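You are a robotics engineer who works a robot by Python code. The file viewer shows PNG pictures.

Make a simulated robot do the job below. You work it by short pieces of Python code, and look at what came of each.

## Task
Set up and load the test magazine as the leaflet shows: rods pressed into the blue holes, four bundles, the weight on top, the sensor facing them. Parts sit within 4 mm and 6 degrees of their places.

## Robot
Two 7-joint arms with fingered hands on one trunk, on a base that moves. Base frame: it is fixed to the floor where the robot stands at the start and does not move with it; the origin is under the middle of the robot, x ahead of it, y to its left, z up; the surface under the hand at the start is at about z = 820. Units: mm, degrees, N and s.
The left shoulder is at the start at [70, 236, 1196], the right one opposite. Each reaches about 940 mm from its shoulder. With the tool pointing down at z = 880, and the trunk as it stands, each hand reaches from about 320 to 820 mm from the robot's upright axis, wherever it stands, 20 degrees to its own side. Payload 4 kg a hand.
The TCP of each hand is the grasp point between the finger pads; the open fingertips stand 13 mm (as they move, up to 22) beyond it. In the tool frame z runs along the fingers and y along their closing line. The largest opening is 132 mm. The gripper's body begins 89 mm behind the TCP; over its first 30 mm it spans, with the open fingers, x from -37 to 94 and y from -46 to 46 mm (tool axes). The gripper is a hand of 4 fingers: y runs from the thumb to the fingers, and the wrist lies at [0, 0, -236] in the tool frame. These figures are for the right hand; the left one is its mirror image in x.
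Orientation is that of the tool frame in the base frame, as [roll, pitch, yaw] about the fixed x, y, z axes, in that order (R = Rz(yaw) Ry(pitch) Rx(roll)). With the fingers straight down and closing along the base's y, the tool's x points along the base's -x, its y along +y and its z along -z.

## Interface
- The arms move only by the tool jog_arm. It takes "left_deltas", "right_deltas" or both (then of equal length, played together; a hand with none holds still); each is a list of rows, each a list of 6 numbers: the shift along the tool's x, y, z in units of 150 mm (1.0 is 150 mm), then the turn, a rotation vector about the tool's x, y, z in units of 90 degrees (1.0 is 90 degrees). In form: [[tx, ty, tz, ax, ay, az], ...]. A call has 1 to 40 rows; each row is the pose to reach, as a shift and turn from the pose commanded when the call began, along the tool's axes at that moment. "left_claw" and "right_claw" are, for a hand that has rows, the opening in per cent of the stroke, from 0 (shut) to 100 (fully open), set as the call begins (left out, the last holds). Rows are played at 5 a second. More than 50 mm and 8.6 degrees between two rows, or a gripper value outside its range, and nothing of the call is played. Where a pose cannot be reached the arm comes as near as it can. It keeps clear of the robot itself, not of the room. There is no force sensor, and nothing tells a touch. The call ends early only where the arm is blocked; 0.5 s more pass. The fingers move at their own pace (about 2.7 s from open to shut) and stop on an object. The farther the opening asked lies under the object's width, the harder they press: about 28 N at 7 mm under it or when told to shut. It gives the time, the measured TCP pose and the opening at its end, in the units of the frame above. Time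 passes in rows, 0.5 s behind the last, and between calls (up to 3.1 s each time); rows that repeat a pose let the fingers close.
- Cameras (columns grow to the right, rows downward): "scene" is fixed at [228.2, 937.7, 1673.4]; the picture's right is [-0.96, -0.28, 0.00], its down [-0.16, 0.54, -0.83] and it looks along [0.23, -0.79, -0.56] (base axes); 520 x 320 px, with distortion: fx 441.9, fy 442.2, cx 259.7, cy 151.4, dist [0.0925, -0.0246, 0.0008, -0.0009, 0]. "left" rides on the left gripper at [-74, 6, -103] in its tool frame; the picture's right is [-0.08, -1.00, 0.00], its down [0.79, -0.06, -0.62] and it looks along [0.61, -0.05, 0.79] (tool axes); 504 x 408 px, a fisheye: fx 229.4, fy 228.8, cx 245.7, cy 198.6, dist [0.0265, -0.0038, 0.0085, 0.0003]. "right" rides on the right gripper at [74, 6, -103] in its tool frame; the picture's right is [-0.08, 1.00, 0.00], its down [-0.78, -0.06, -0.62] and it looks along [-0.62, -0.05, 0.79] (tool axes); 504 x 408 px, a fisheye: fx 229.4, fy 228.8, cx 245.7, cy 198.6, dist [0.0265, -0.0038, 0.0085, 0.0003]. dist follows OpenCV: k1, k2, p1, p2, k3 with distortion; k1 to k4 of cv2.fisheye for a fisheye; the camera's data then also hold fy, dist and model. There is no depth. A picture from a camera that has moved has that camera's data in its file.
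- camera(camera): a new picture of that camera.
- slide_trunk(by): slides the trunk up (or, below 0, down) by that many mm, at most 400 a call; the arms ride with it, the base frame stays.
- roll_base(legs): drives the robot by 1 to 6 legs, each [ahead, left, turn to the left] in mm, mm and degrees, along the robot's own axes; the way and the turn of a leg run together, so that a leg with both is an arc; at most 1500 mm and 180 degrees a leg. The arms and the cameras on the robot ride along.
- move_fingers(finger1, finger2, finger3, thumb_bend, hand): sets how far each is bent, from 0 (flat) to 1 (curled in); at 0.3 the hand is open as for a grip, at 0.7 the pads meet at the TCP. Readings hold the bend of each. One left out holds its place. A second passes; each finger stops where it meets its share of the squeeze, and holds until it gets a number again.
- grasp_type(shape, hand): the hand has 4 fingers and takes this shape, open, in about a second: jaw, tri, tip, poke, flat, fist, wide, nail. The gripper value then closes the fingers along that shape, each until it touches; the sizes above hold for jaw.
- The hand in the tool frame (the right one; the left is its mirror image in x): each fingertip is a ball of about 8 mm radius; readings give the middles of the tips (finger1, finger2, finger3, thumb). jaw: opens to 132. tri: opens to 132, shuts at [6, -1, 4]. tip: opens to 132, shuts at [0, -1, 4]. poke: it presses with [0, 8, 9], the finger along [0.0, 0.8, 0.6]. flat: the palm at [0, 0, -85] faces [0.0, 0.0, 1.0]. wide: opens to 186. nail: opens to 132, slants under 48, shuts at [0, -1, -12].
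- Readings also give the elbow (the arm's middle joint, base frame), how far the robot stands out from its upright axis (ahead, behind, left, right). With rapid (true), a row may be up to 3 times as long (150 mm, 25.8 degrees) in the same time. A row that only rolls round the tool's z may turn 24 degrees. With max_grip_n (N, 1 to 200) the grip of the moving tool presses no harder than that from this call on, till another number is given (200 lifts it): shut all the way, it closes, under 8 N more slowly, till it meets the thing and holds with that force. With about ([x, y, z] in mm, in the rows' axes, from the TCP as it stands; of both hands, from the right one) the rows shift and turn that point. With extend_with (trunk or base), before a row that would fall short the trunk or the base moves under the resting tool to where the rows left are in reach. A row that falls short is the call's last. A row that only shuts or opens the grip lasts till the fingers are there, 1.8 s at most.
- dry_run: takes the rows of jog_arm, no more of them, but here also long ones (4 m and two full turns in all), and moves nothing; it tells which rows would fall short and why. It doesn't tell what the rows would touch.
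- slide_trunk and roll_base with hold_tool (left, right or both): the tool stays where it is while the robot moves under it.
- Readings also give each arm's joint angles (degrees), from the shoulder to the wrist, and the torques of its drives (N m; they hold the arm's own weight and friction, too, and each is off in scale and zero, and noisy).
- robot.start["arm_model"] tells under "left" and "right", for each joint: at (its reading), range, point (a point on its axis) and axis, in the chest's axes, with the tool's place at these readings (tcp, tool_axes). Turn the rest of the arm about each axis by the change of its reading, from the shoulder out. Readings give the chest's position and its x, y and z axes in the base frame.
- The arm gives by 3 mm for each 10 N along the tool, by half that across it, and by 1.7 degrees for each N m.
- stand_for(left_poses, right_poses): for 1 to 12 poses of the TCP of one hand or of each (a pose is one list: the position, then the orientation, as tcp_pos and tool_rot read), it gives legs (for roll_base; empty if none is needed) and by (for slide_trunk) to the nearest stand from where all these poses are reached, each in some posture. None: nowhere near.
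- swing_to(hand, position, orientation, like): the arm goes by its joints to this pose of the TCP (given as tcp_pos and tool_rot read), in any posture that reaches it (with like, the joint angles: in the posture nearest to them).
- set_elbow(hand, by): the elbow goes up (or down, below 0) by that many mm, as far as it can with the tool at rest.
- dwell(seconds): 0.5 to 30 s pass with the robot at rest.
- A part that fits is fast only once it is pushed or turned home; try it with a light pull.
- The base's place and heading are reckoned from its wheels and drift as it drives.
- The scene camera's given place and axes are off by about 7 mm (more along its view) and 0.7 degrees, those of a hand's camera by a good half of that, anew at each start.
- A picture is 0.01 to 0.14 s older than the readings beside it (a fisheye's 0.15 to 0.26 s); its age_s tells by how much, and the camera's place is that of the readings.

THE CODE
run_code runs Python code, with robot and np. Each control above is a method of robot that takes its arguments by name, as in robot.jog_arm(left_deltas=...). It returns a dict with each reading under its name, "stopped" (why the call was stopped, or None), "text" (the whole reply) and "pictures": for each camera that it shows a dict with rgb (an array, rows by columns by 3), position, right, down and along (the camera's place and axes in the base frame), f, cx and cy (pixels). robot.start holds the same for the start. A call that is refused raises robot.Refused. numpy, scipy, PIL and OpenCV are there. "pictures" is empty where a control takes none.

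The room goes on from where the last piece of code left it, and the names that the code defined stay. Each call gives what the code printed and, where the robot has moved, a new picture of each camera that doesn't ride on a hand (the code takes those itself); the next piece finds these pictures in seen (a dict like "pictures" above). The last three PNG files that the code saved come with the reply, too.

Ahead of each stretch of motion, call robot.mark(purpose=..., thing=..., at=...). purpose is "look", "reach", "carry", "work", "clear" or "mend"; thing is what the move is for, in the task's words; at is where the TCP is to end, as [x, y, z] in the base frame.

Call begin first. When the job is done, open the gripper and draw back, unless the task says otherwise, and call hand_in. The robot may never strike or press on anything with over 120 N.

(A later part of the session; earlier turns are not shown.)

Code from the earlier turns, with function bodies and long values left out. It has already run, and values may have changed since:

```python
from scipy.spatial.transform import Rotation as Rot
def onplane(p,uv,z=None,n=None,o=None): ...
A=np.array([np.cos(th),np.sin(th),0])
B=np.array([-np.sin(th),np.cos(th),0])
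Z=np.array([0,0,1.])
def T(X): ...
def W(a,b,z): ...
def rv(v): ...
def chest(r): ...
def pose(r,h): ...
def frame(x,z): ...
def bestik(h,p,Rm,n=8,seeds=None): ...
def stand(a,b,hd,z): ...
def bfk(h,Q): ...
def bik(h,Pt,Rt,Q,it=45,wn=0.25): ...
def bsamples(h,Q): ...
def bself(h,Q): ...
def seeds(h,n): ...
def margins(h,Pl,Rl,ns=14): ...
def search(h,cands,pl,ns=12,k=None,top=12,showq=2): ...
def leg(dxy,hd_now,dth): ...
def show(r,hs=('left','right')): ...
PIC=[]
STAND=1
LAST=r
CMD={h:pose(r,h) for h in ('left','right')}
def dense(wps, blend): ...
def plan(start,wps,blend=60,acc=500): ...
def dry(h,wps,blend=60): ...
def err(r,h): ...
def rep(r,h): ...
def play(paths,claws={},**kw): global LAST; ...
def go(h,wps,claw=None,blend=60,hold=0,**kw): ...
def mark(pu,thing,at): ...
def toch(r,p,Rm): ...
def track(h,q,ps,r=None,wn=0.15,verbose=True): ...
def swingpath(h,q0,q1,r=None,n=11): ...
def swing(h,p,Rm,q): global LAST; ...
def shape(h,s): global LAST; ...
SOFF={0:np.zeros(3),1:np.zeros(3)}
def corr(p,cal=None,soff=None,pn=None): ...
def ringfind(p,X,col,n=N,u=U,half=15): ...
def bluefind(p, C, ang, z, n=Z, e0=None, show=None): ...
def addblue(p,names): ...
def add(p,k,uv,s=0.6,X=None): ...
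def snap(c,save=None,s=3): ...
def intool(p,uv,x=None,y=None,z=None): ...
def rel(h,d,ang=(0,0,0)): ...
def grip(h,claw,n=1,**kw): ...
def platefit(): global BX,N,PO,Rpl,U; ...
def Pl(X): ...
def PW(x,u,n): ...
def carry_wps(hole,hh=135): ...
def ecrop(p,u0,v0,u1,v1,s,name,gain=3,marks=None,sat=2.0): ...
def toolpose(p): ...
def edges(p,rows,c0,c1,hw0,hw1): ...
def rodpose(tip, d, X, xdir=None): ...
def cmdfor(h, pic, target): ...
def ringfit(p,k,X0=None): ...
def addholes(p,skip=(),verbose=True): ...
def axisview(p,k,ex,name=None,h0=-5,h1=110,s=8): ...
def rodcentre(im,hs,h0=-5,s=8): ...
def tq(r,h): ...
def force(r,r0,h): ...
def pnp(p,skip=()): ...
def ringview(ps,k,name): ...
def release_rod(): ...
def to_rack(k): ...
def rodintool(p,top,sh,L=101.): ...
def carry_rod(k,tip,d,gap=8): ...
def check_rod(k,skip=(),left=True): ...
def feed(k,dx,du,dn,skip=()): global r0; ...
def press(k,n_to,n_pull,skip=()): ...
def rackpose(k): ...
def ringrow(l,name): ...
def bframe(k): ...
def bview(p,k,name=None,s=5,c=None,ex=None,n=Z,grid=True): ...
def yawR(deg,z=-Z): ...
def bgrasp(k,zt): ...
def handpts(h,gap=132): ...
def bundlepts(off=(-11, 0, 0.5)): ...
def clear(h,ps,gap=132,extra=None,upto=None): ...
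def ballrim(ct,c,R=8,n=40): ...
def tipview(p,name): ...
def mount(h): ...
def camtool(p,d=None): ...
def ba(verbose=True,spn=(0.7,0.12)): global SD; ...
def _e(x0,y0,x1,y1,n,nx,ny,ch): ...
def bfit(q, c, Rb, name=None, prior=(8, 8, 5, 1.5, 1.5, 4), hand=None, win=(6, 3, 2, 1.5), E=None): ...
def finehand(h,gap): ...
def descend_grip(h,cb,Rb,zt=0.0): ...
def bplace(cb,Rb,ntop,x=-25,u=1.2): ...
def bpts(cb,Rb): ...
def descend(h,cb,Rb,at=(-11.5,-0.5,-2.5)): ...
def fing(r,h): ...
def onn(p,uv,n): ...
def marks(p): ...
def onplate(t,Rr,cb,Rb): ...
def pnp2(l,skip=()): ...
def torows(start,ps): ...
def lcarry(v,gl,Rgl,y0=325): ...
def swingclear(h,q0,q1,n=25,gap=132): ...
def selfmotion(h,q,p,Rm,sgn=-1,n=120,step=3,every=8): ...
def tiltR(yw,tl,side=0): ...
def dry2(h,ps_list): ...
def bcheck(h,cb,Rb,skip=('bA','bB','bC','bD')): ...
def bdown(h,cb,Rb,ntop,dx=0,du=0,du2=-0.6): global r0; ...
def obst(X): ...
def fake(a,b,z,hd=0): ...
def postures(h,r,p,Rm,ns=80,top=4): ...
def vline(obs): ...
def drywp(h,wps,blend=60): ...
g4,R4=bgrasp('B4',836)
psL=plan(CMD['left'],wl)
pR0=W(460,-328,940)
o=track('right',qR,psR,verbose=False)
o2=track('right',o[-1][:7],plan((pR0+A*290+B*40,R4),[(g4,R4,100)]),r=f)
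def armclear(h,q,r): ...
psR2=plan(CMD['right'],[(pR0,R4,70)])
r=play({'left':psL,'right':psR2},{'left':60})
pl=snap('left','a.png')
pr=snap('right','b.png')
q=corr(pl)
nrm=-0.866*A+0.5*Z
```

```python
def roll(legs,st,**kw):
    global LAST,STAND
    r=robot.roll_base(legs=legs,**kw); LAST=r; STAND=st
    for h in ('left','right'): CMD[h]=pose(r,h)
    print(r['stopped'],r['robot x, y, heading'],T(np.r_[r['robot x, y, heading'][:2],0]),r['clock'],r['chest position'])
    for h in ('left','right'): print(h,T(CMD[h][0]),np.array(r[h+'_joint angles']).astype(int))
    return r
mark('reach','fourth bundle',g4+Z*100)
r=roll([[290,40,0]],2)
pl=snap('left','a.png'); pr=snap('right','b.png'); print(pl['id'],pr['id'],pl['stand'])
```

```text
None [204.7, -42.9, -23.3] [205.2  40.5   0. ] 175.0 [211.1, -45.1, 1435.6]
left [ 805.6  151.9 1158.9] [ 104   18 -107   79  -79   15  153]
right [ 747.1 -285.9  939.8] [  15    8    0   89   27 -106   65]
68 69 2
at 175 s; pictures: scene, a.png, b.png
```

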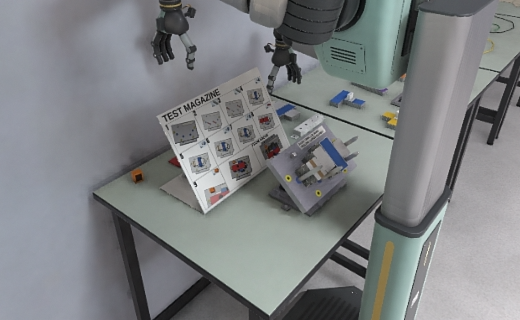

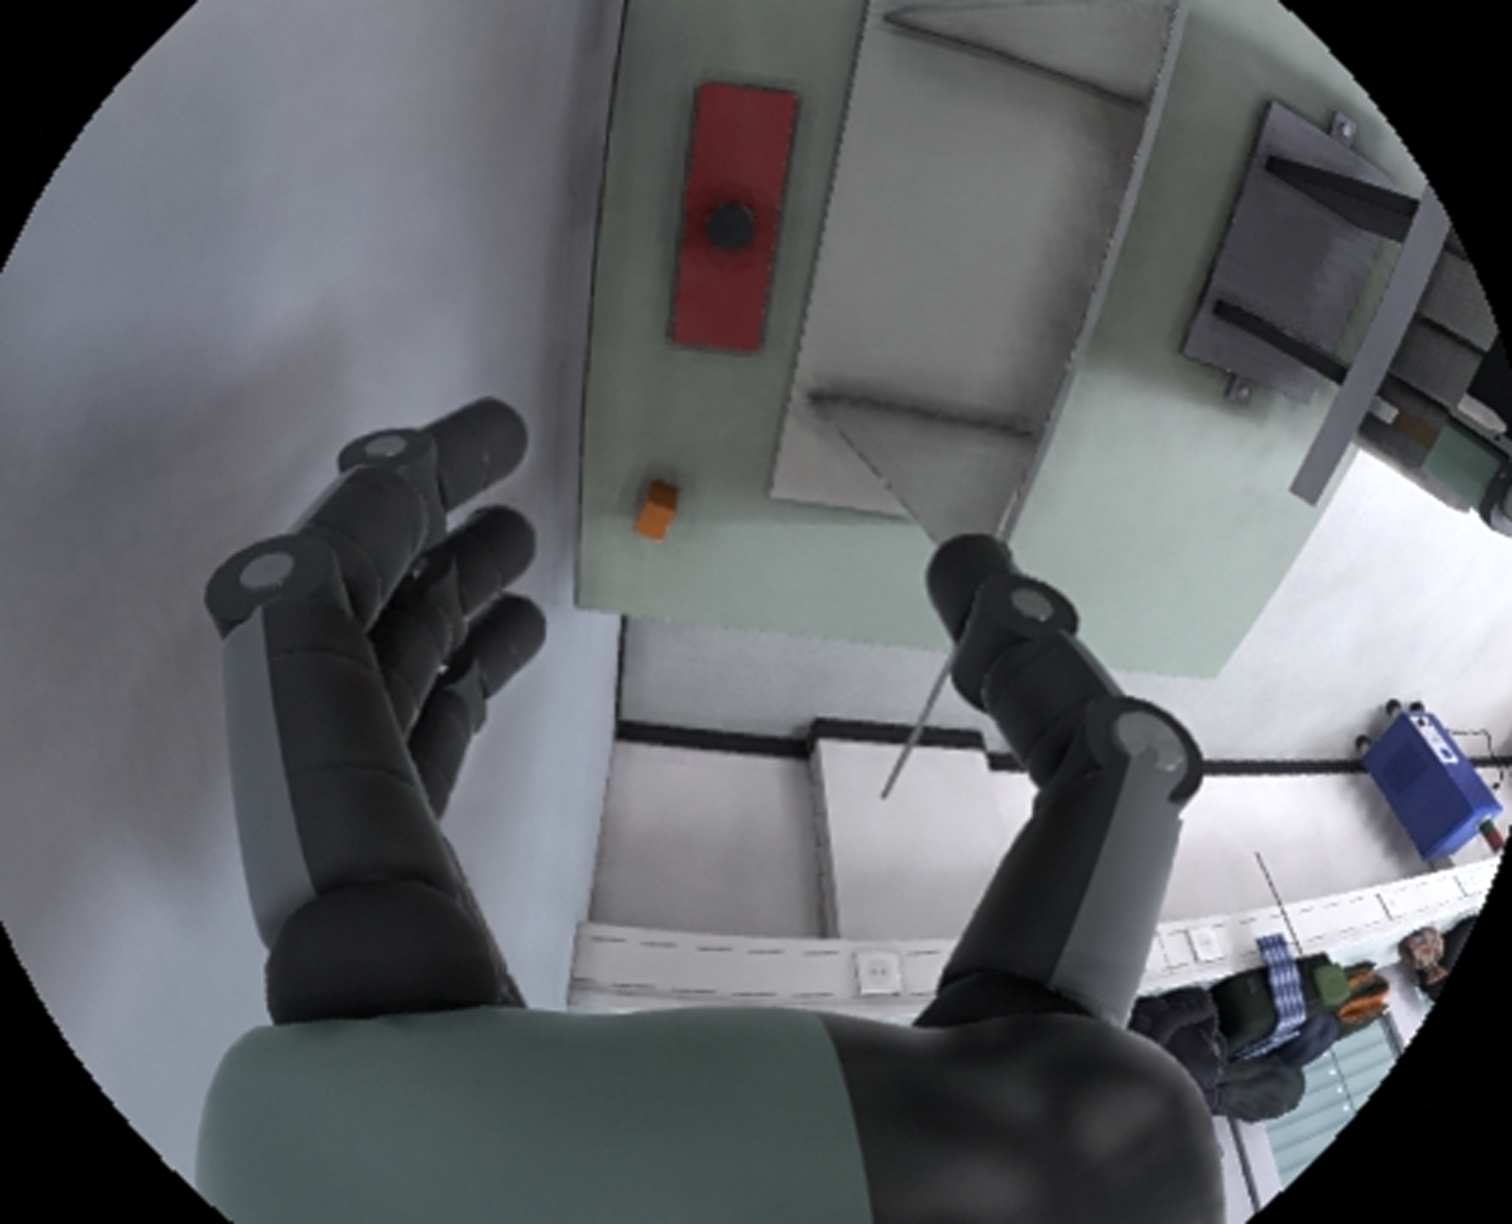

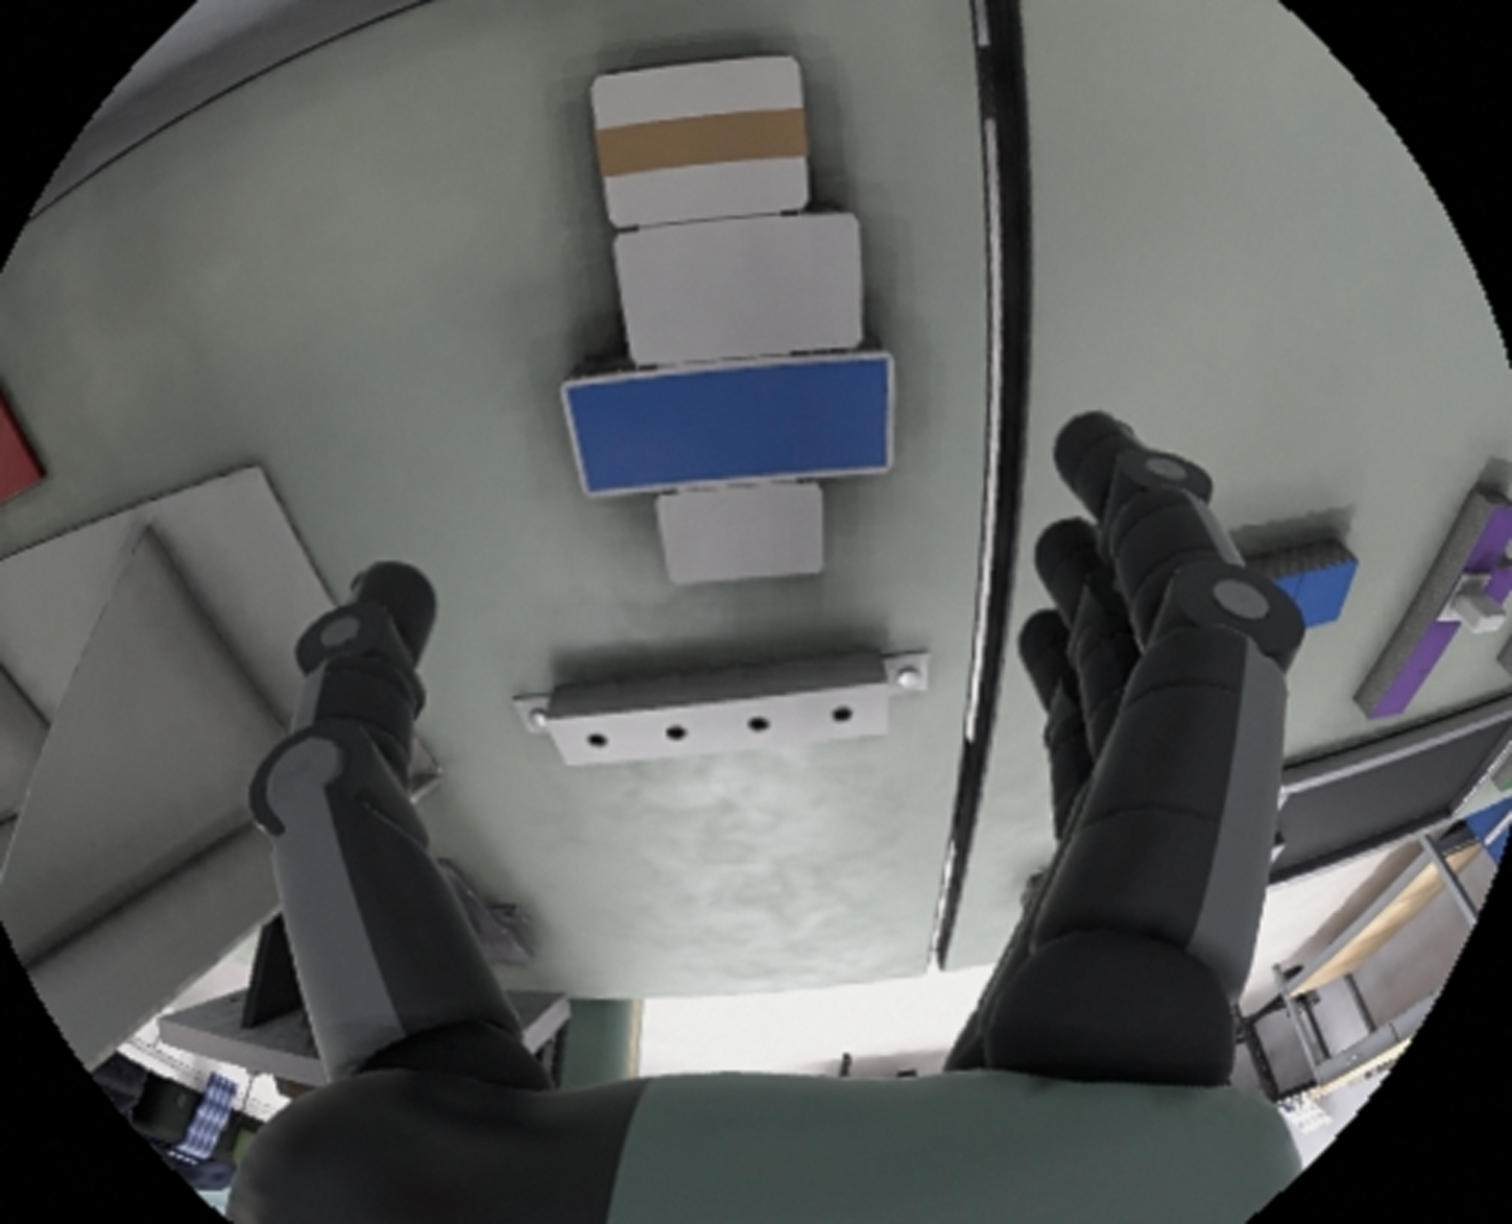

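```python
pl=snap('left'); pr=snap('right'); print(pl['id'],pr['id'])
c4,ex4,ey4=bframe('B4'); c4=c4.copy(); c4[2]=837.5
cw,Rw4=bfit(corr(pr),c4,frame(ex4,-Z),'c.png'); print(T(cw),np.degrees(np.arctan2(Rw4[:,0]@B,Rw4[:,0]@A)))
ecrop(pl,205,20,285,125,12,'a.png',gain=2,sat=1.2)
ecrop(pl,185,150,245,210,18,'b.png',gain=2,sat=1.2)
q=corr(pl)
for uv in [(621/3,620/3),(618/3,715/3)]:
    print('wall foot',T(onplane(q,uv,z=0)))
for uv in [(625/3,10/3),(592/3,300/3),(580/3,604/3)]:
    print('table edge',T(onplane(q,uv,z=820)))
```

```text
70 71
bfit n 124 med 0.13 d [-0.14, -1.43, 0.83, 0.0, 0.46, -0.73]
[ 737.4 -285.8  836.7] -3.868232792611805
wall foot [ 922.5 1184.6    0. ]
wall foot [ 916.6 1536.6    0. ]
table edge [890.6   9.6 820. ]
table edge [891.8 195.2 820. ]
table edge [891.  451.6 820. ]
at 175 s; pictures: c.png, a.png, b.png
```

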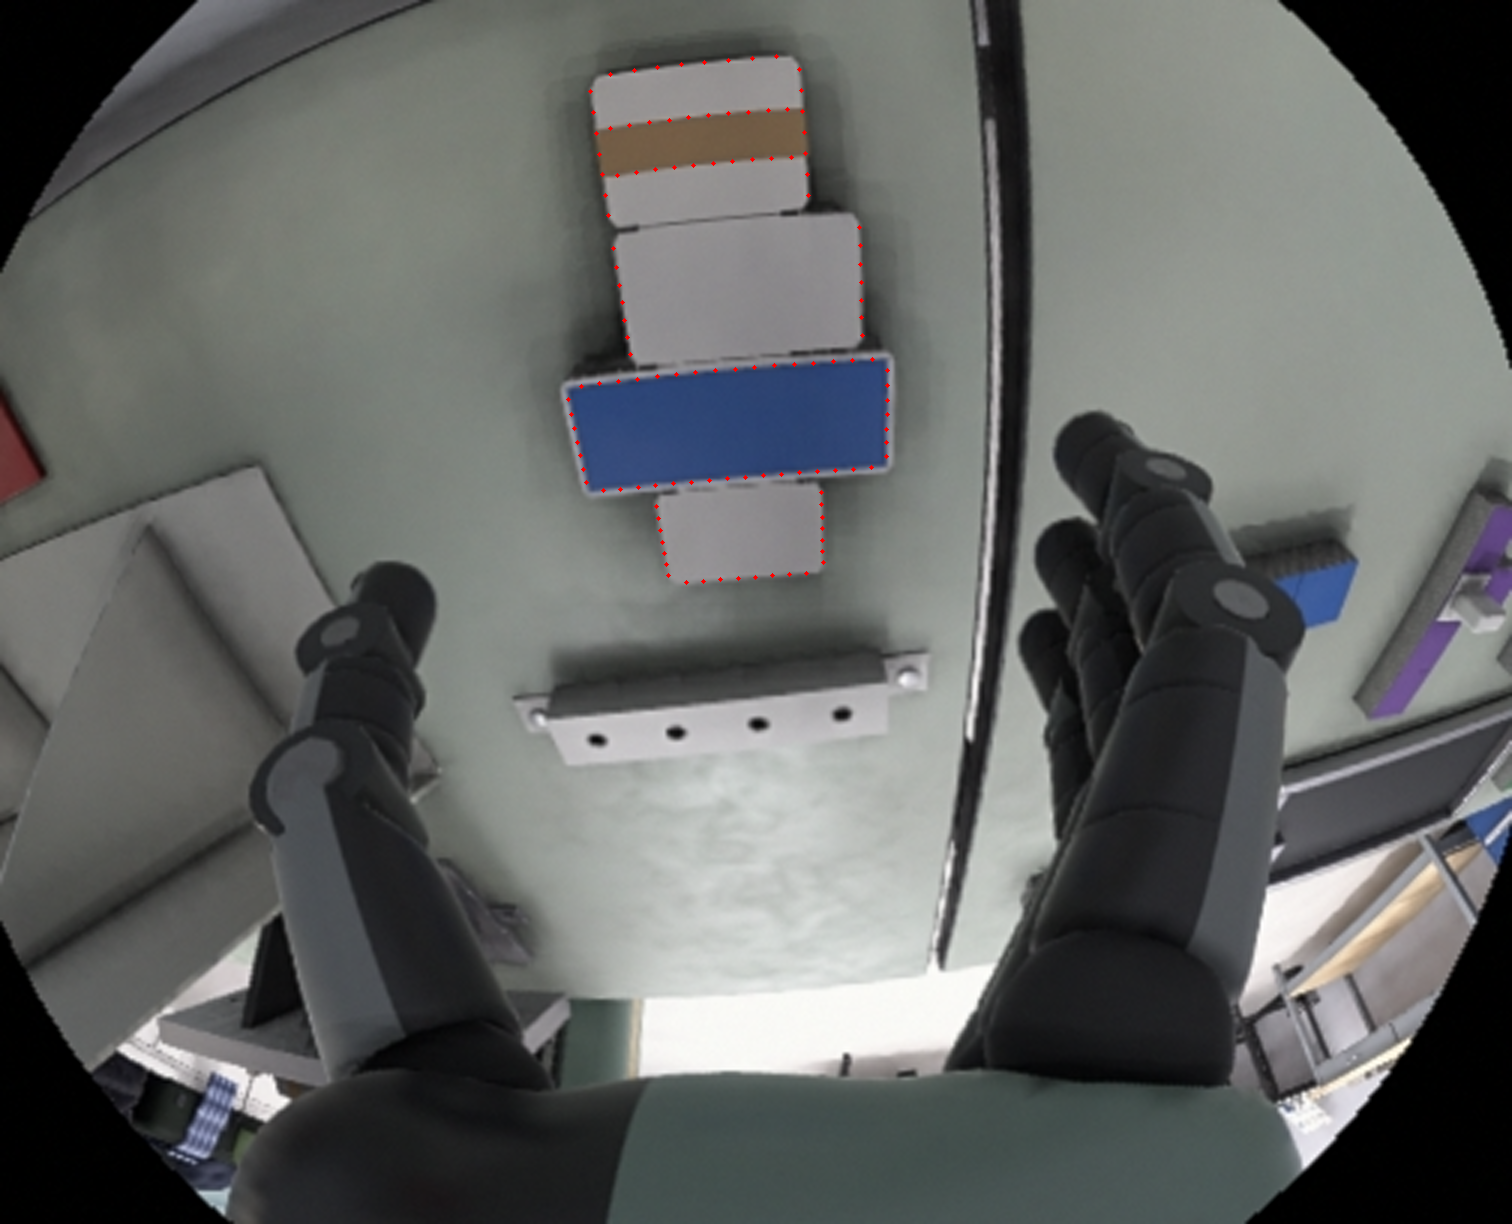

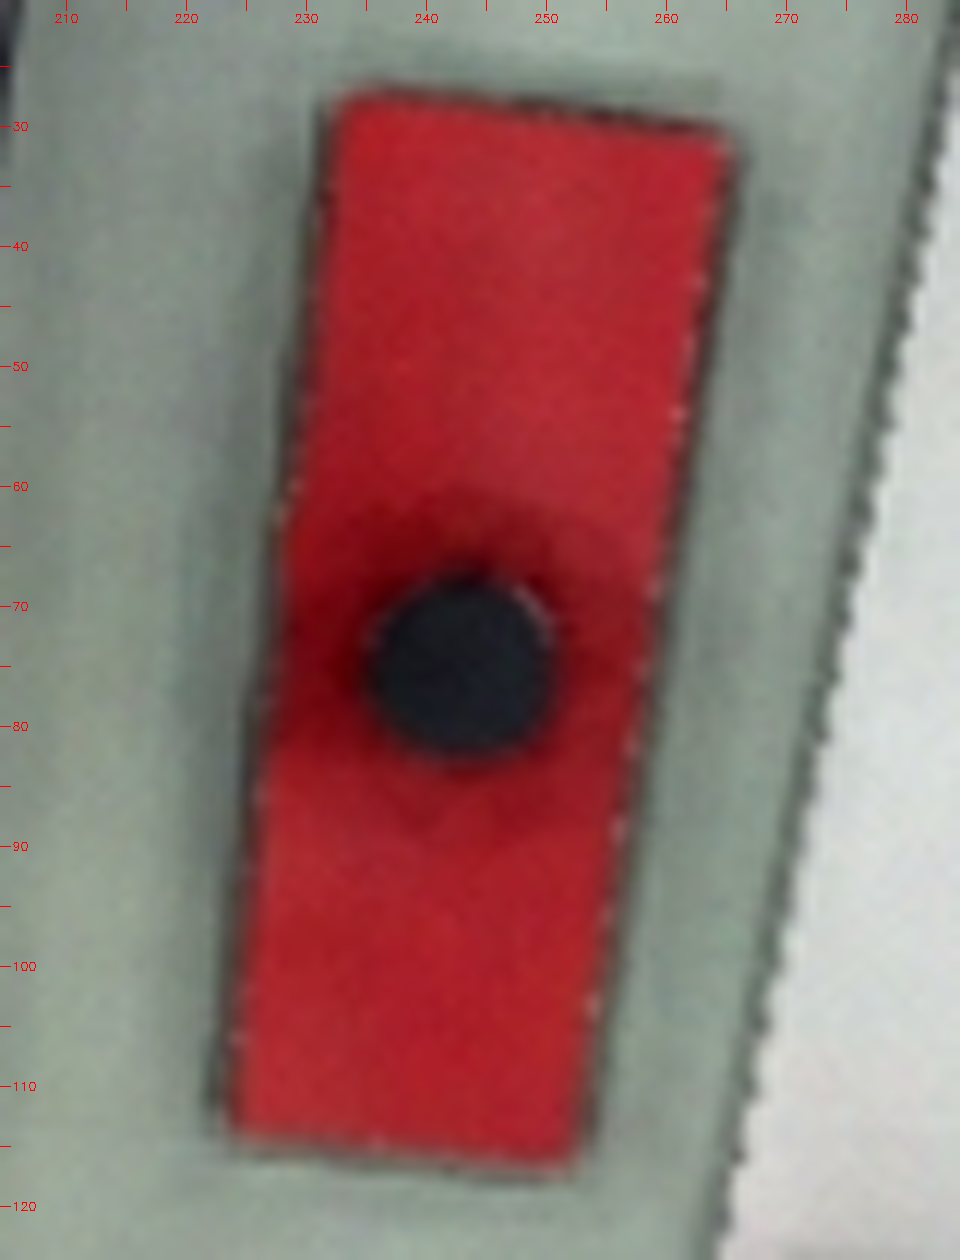

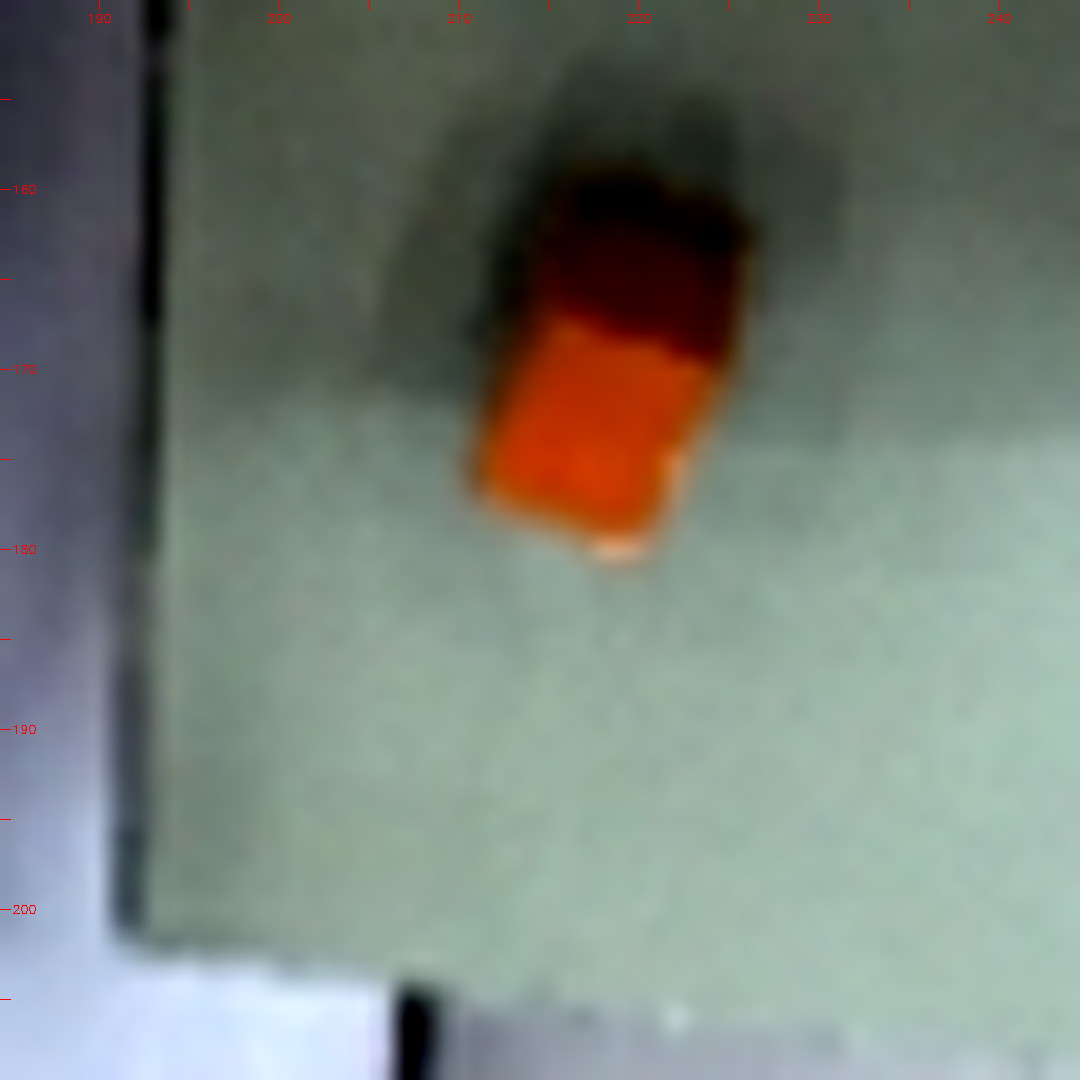

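```python
q=corr(pl)
cs=np.array([T(onplane(q,uv,z=828)) for uv in [(232.3,26.8),(265.8,30.5),(253.2,117.0),(223,114.5)]]); print(cs,cs.mean(0),[round(np.linalg.norm(cs[i]-cs[(i+1)%4]),1) for i in range(4)])
d=cs[2]+cs[3]-cs[0]-cs[1]; print('yaw',np.degrees(np.arctan2(d[1],d[0])))
for z in (840,850,860): print(z,T(onplane(q,(243,75.3),z=z)),np.linalg.norm(onplane(q,(235.2,75),z=z)-onplane(q,(250.8,75.5),z=z)))
cs2=np.array([T(onplane(q,uv,z=852)) for uv in [(215,166.8),(225.2,169.8),(220.5,180.5),(210.8,177.2)]]); print(cs2,cs2.mean(0),[round(np.linalg.norm(cs2[i]-cs2[(i+1)%4]),1) for i in range(4)])
seen_=set()
for p in PIC:
    for h in ('left','right'):
        r_=p['r']; k=(h,r_.get(h+'_shape'),round(r_.get(h+'_finger_gap',0)/5))
        if k not in seen_: seen_.add(k); print(k,r_.get(h+'_finger_gap'),r_.get(h+'_fingertips'),r_.get(h+'_bend'))
ecrop(pl,180,195,240,265,14,'a.png',gain=1.5,sat=1)
```

```text
[[843.   49.  828. ]
 [785.3  46.5 828. ]
 [779.4 213.5 828. ]
 [838.3 216.8 828. ]] [811.5 131.4 828. ] [np.float64(57.7), np.float64(167.1), np.float64(58.9), np.float64(167.8)]
yaw 91.81596818551994
840 [811.6 133.4 840. ] 27.475352301565604
850 [811.8 132.  850. ] 26.825399371072205
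860 [811.9 130.6 860. ] 26.1754464405786
[[841.8 323.8 852. ]
 [820.  328.1 852. ]
 [827.3 356.6 852. ]
 [848.8 351.  852. ]] [834.5 339.8 852. ] [np.float64(22.3), np.float64(29.4), np.float64(22.3), np.float64(28.1)]
('left', 'jaw', 26) 131.9 [[-23.0, 74.2, 5.4], [0.5, 74.3, 4.9], [23.6, 74.0, 4.7], [0.0, -76.0, 3.7]] [0.3, 0.3, 0.3, 0.3]
('right', 'jaw', 26) 132.1 [[23.0, 74.3, 4.5], [0.3, 73.9, 5.1], [-22.9, 73.9, 5.1], [-0.7, -74.8, 3.8]] [0.3, 0.3, 0.3, 0.3]
('right', 'tip', 26) 132.2 [[22.8, 101.2, -10.7], [0.3, 73.9, 5.1], [-23.0, 101.3, -11.3], [0.9, -75.9, 3.7]] [0.03, 0.3, 0.01, 0.26]
('right', 'tip', 9) 42.7 [[22.0, 101.7, -11.3], [0.0, 25.3, 5.1], [-23.3, 101.1, -10.4], [0.1, -32.8, 2.6]] [0.03, 0.6, 0.02, 0.55]
('right', 'tip', 1) 7.1 [[23.6, 87.4, 0.2], [0.0, 10.5, 5.3], [-22.4, 84.8, 0.5], [0.1, -13.6, 3.8]] [0.16, 0.68, 0.17, 0.68]
('right', 'tip', 2) 7.5 [[23.7, 77.7, 3.9], [0.0, 10.5, 5.3], [-23.1, 88.3, -1.1], [-0.1, -11.8, 3.1]] [0.27, 0.69, 0.15, 0.68]
('right', 'tip', 7) 33.2 [[23.2, 102.8, -11.8], [-0.2, 24.6, 5.3], [-22.9, 102.6, -11.7], [-0.2, -25.7, 3.7]] [0.01, 0.6, 0.01, 0.6]
('right', 'jaw', 24) 121.3 [[23.5, 69.6, 5.6], [-0.4, 68.1, 4.8], [-23.2, 68.3, 5.3], [0.0, -70.8, 3.6]] [0.33, 0.33, 0.33, 0.33]
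('right', 'jaw', 20) 99.6 [[22.3, 53.3, 5.0], [-0.1, 57.2, 4.8], [-23.6, 57.5, 4.8], [-0.2, -62.5, 4.0]] [0.43, 0.4, 0.4, 0.39]
('right', 'jaw', 0) 0.0 [[22.6, -6.8, 0.2], [-0.1, 10.1, 7.3], [-23.7, -7.5, -0.1], [0.2, 0.5, -1.3]] [0.77, 0.68, 0.77, 0.75]
('right', 'jaw', 19) 93.4 [[22.6, 47.4, 4.9], [-0.6, 57.6, 4.5], [-23.4, 56.9, 5.5], [0.4, -59.6, 2.7]] [0.46, 0.4, 0.4, 0.41]
('left', 'jaw', 24) 119.5 [[-23.8, 67.9, 5.1], [0.5, 67.6, 4.9], [22.7, 67.5, 4.9], [0.0, -70.7, 3.0]] [0.33, 0.33, 0.33, 0.34]
('left', 'jaw', 18) 92.0 [[-22.8, 56.0, 4.8], [-0.4, 56.3, 5.1], [23.6, 46.7, 4.7], [-0.4, -60.1, 3.0]] [0.41, 0.41, 0.47, 0.41]
('left', 'jaw', 19) 93.8 [[-23.0, 57.2, 6.0], [0.8, 57.5, 4.5], [23.1, 47.5, 4.8], [0.4, -60.3, 4.1]] [0.4, 0.4, 0.46, 0.41]
('left', 'jaw', 16) 79.3 [[-23.3, 47.2, 5.3], [0.0, 47.2, 4.3], [23.1, 47.7, 5.8], [-0.6, -48.8, 3.8]] [0.46, 0.46, 0.46, 0.46]
at 175 s; pictures: a.png
```

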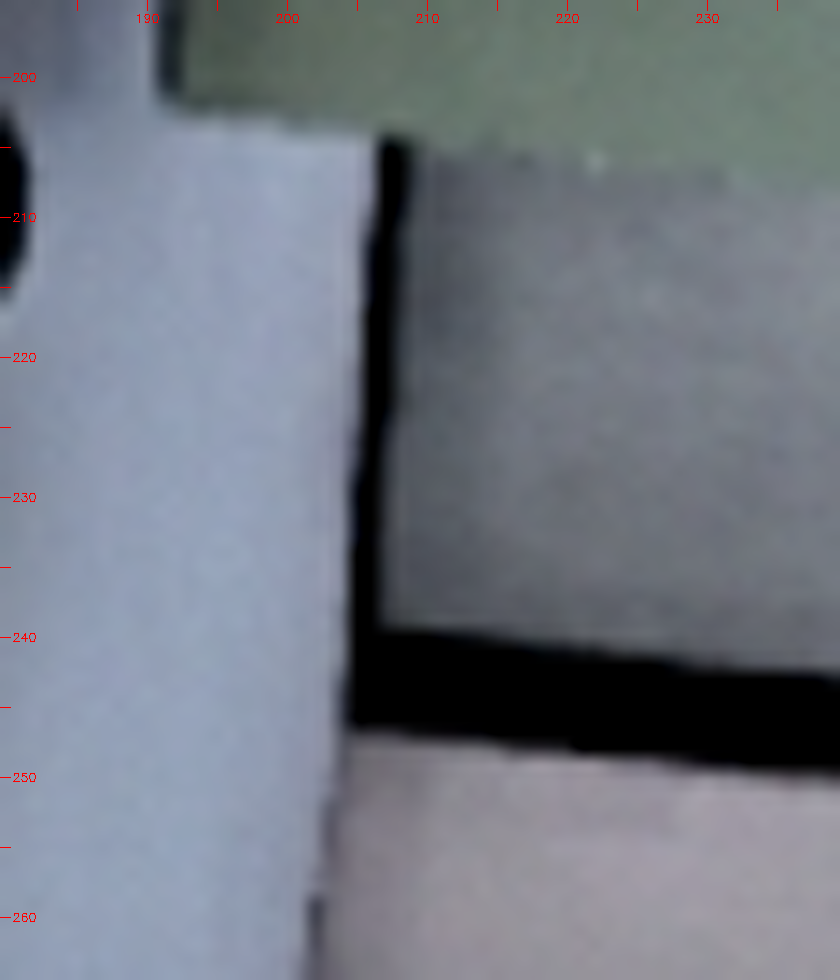

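```python
for uv in [(208.8,205),(206.7,238)]: print('foot',T(onplane(q,uv,z=0)))
for uv in [(206.3,205),(204.3,238),(204.2,246)]: print('top',T(onplane(q,uv,z=80)))
for uv in [(201.8,260),(595/3,910/3)]: print('corner',T(onplane(q,uv,n=B,o=W(0,1560,0))))
RW=yawR(91.8); preW=W(811.7,131.6,905)
wl=[(preW,RW,200)]; psL=plan(CMD['left'],wl); print(drywp('left',wl)); clear('left',psL,gap=60)
o=track('left',LAST['left_joint angles'],psL+[(preW-Z*58,RW)]); print(armclear('left',o[:,:7],LAST))
R4=frame(Rw4[:,0],-Z); pre4=cw+Rw4[:,0]*11.5; pre4[2]=884
wr=[(pre4,R4,40)]; psR=plan(CMD['right'],wr); print(drywp('right',wr),len(psL))
```

```text
foot [ 910.2 1166.5    0. ]
foot [ 910.9 1531.3    0. ]
top [ 921.4 1100.    80. ]
top [ 923.9 1442.4   80. ]
top [ 922.  1541.9   80. ]
corner [ 925.6 1560.   209.1]
corner [ 908.3 1560.   581.7]
(9, 'every row is in reach')
9 {'hand': {'plate': (271, 6), 'rods': (364, 8), 'leaf': (13, 8), 'table': (70, 8), 'wall': (15, 8)}}
[[ 105   16 -110   78  -77   17  154    0  212]
 [ 102   16 -111   77  -75   15  154    0  214]
 [  97   16 -110   75  -74   11  152    0  215]
 [  92   15 -108   72  -73    7  150    0  215]
 [  87   14 -106   68  -72    3  147    0  212]
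 [  81   12 -104   62  -72    0  143    0  207]
 [  76   10 -101   56  -70   -3  138    0  199]
 [  72    8  -98   50  -70   -6  134    0  191]
 [  70    7  -95   48  -70   -8  131    0  187]
 [  64    1  -94   32  -65   -9  121    0  163]]
[ 64   1 -94  32 -65  -9 121   0 163]
{'plate': 273, 'rods': 341, 'leaf': 36, 'table': 91, 'wall': 18}
(9, 'every row is in reach') 9
at 175 s; pictures: scene
```

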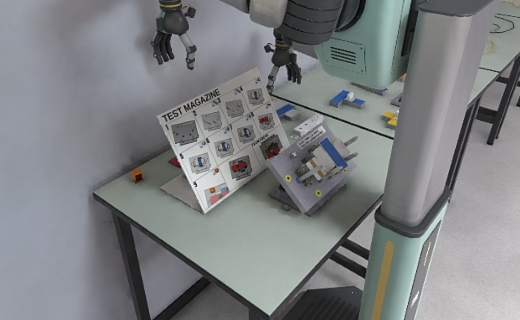

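```python
mark('reach','fourth bundle and weight',pre4-Z*50)
r=play({'left':psL+[psL[-1]]*1,'right':psR},{'left':38})
print(T(np.array(r['left_elbow'])),armclear('left',np.array(r['left_joint angles']),r))
pl=snap('left','a.png'); pr=snap('right')
cb,Rb=bfit(camtool(pr),np.array([-11.5,0,47]),np.eye(3),'b.png',hand=finehand('right',121)); print(cb,np.degrees(Rot.from_matrix(Rb).as_rotvec()))
```

```text
left stop None t 177.3 T [810.2 130.5 904.1] err(tool) [-1.1 -1.5  0.9] [-0.4, -0.1, 0.2] gap 49.4 q [  80    6 -120   56  -58    8  146] chz 1434.1
right stop None t 177.3 T [ 747.9 -286.8  884.3] err(tool) [-0.9  0.3 -0.3] [-0.1, -0.1, 0.13] gap 121.9 q [ 15   4   3  81  27 -98  62] chz 1434.1
[ 615.7  288.7 1360.9] {'plate': 295, 'rods': 393, 'leaf': 40, 'table': 152, 'wall': 33}
bfit n 124 med 0.09 d [-1.23, -0.83, -0.27, -0.07, 0.3, -0.17]
[-12.7  -0.8  46.7] [-0.1  0.3 -0.2]
at 177 s; pictures: scene, a.png, b.png
```

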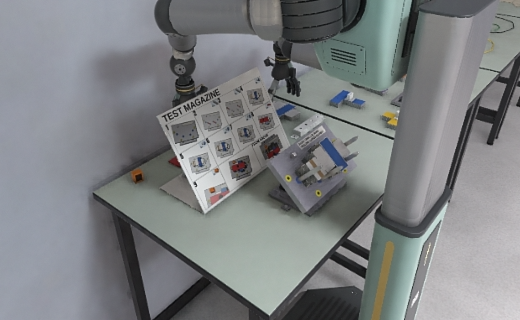

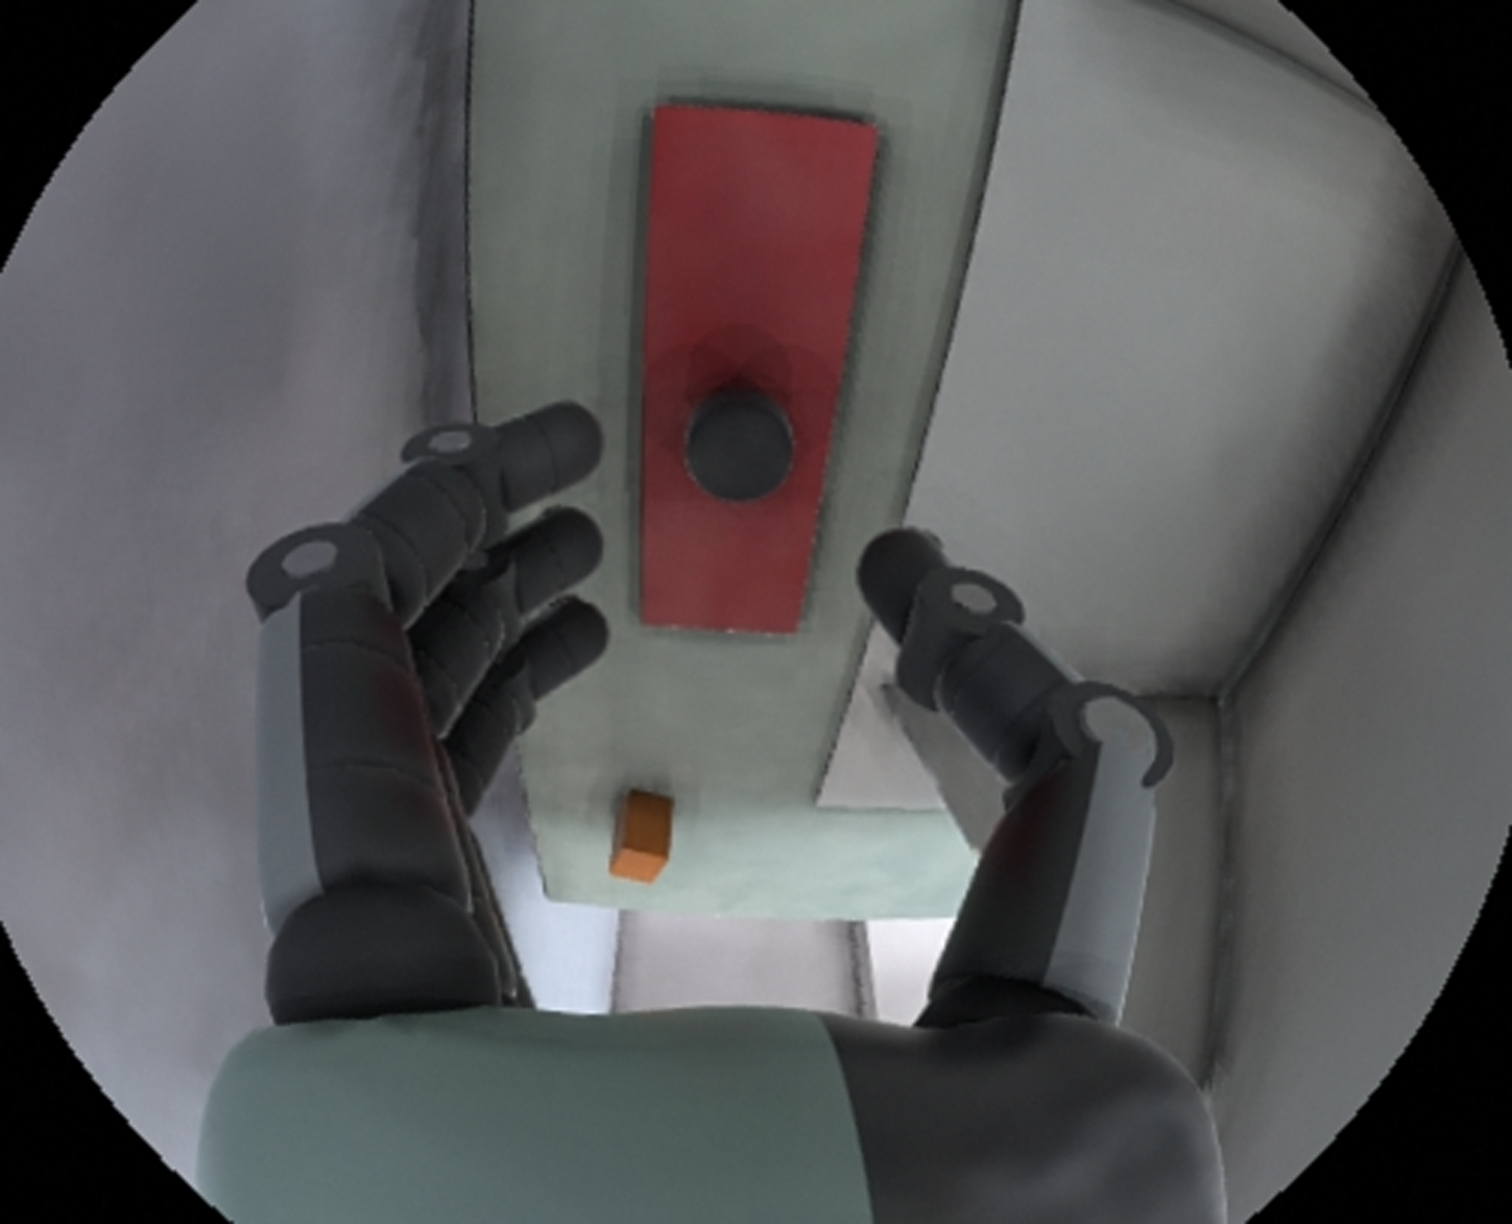

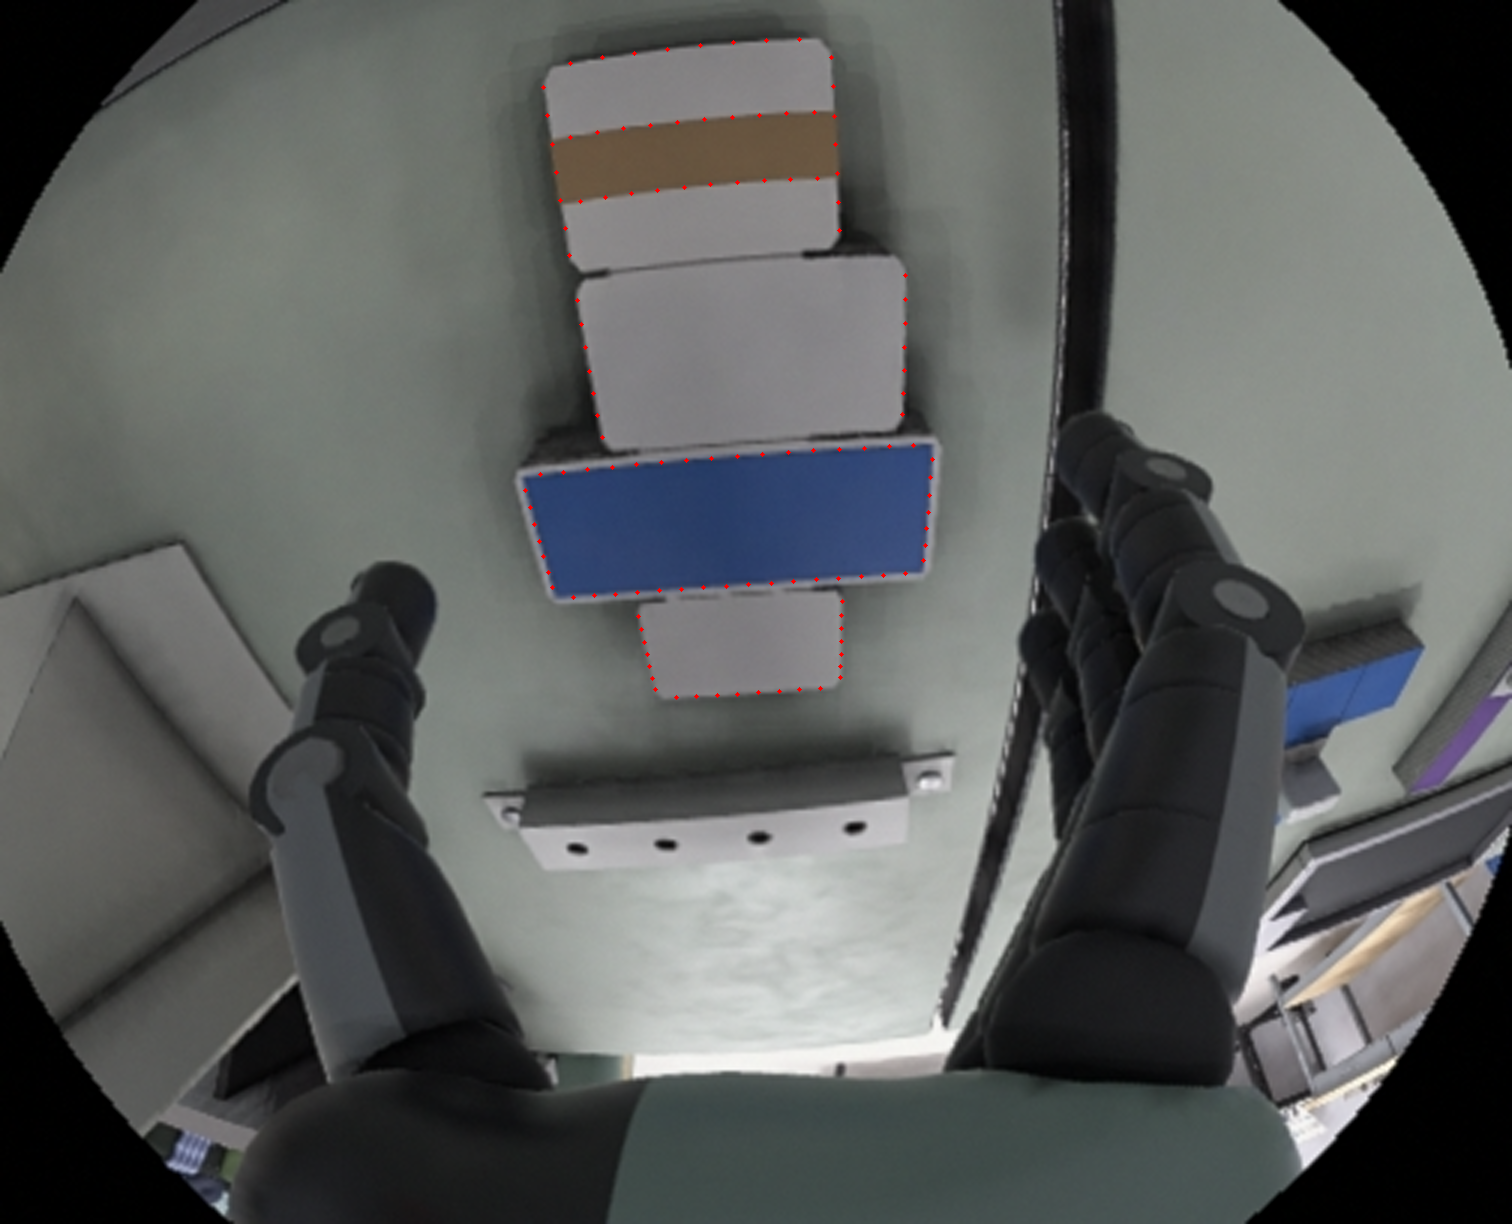

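```python
pl=snap('left'); print(pl['id'])
ecrop(pl,215,105,280,180,16,'a.png',gain=4,sat=0.6)
ecrop(pl,195,255,235,300,20,'b.png',gain=2,sat=1)
ecrop(pl,205,25,300,60,14,'c.png',gain=2,sat=1)
```

```text
74
at 177 s; pictures: a.png, b.png, c.png
```

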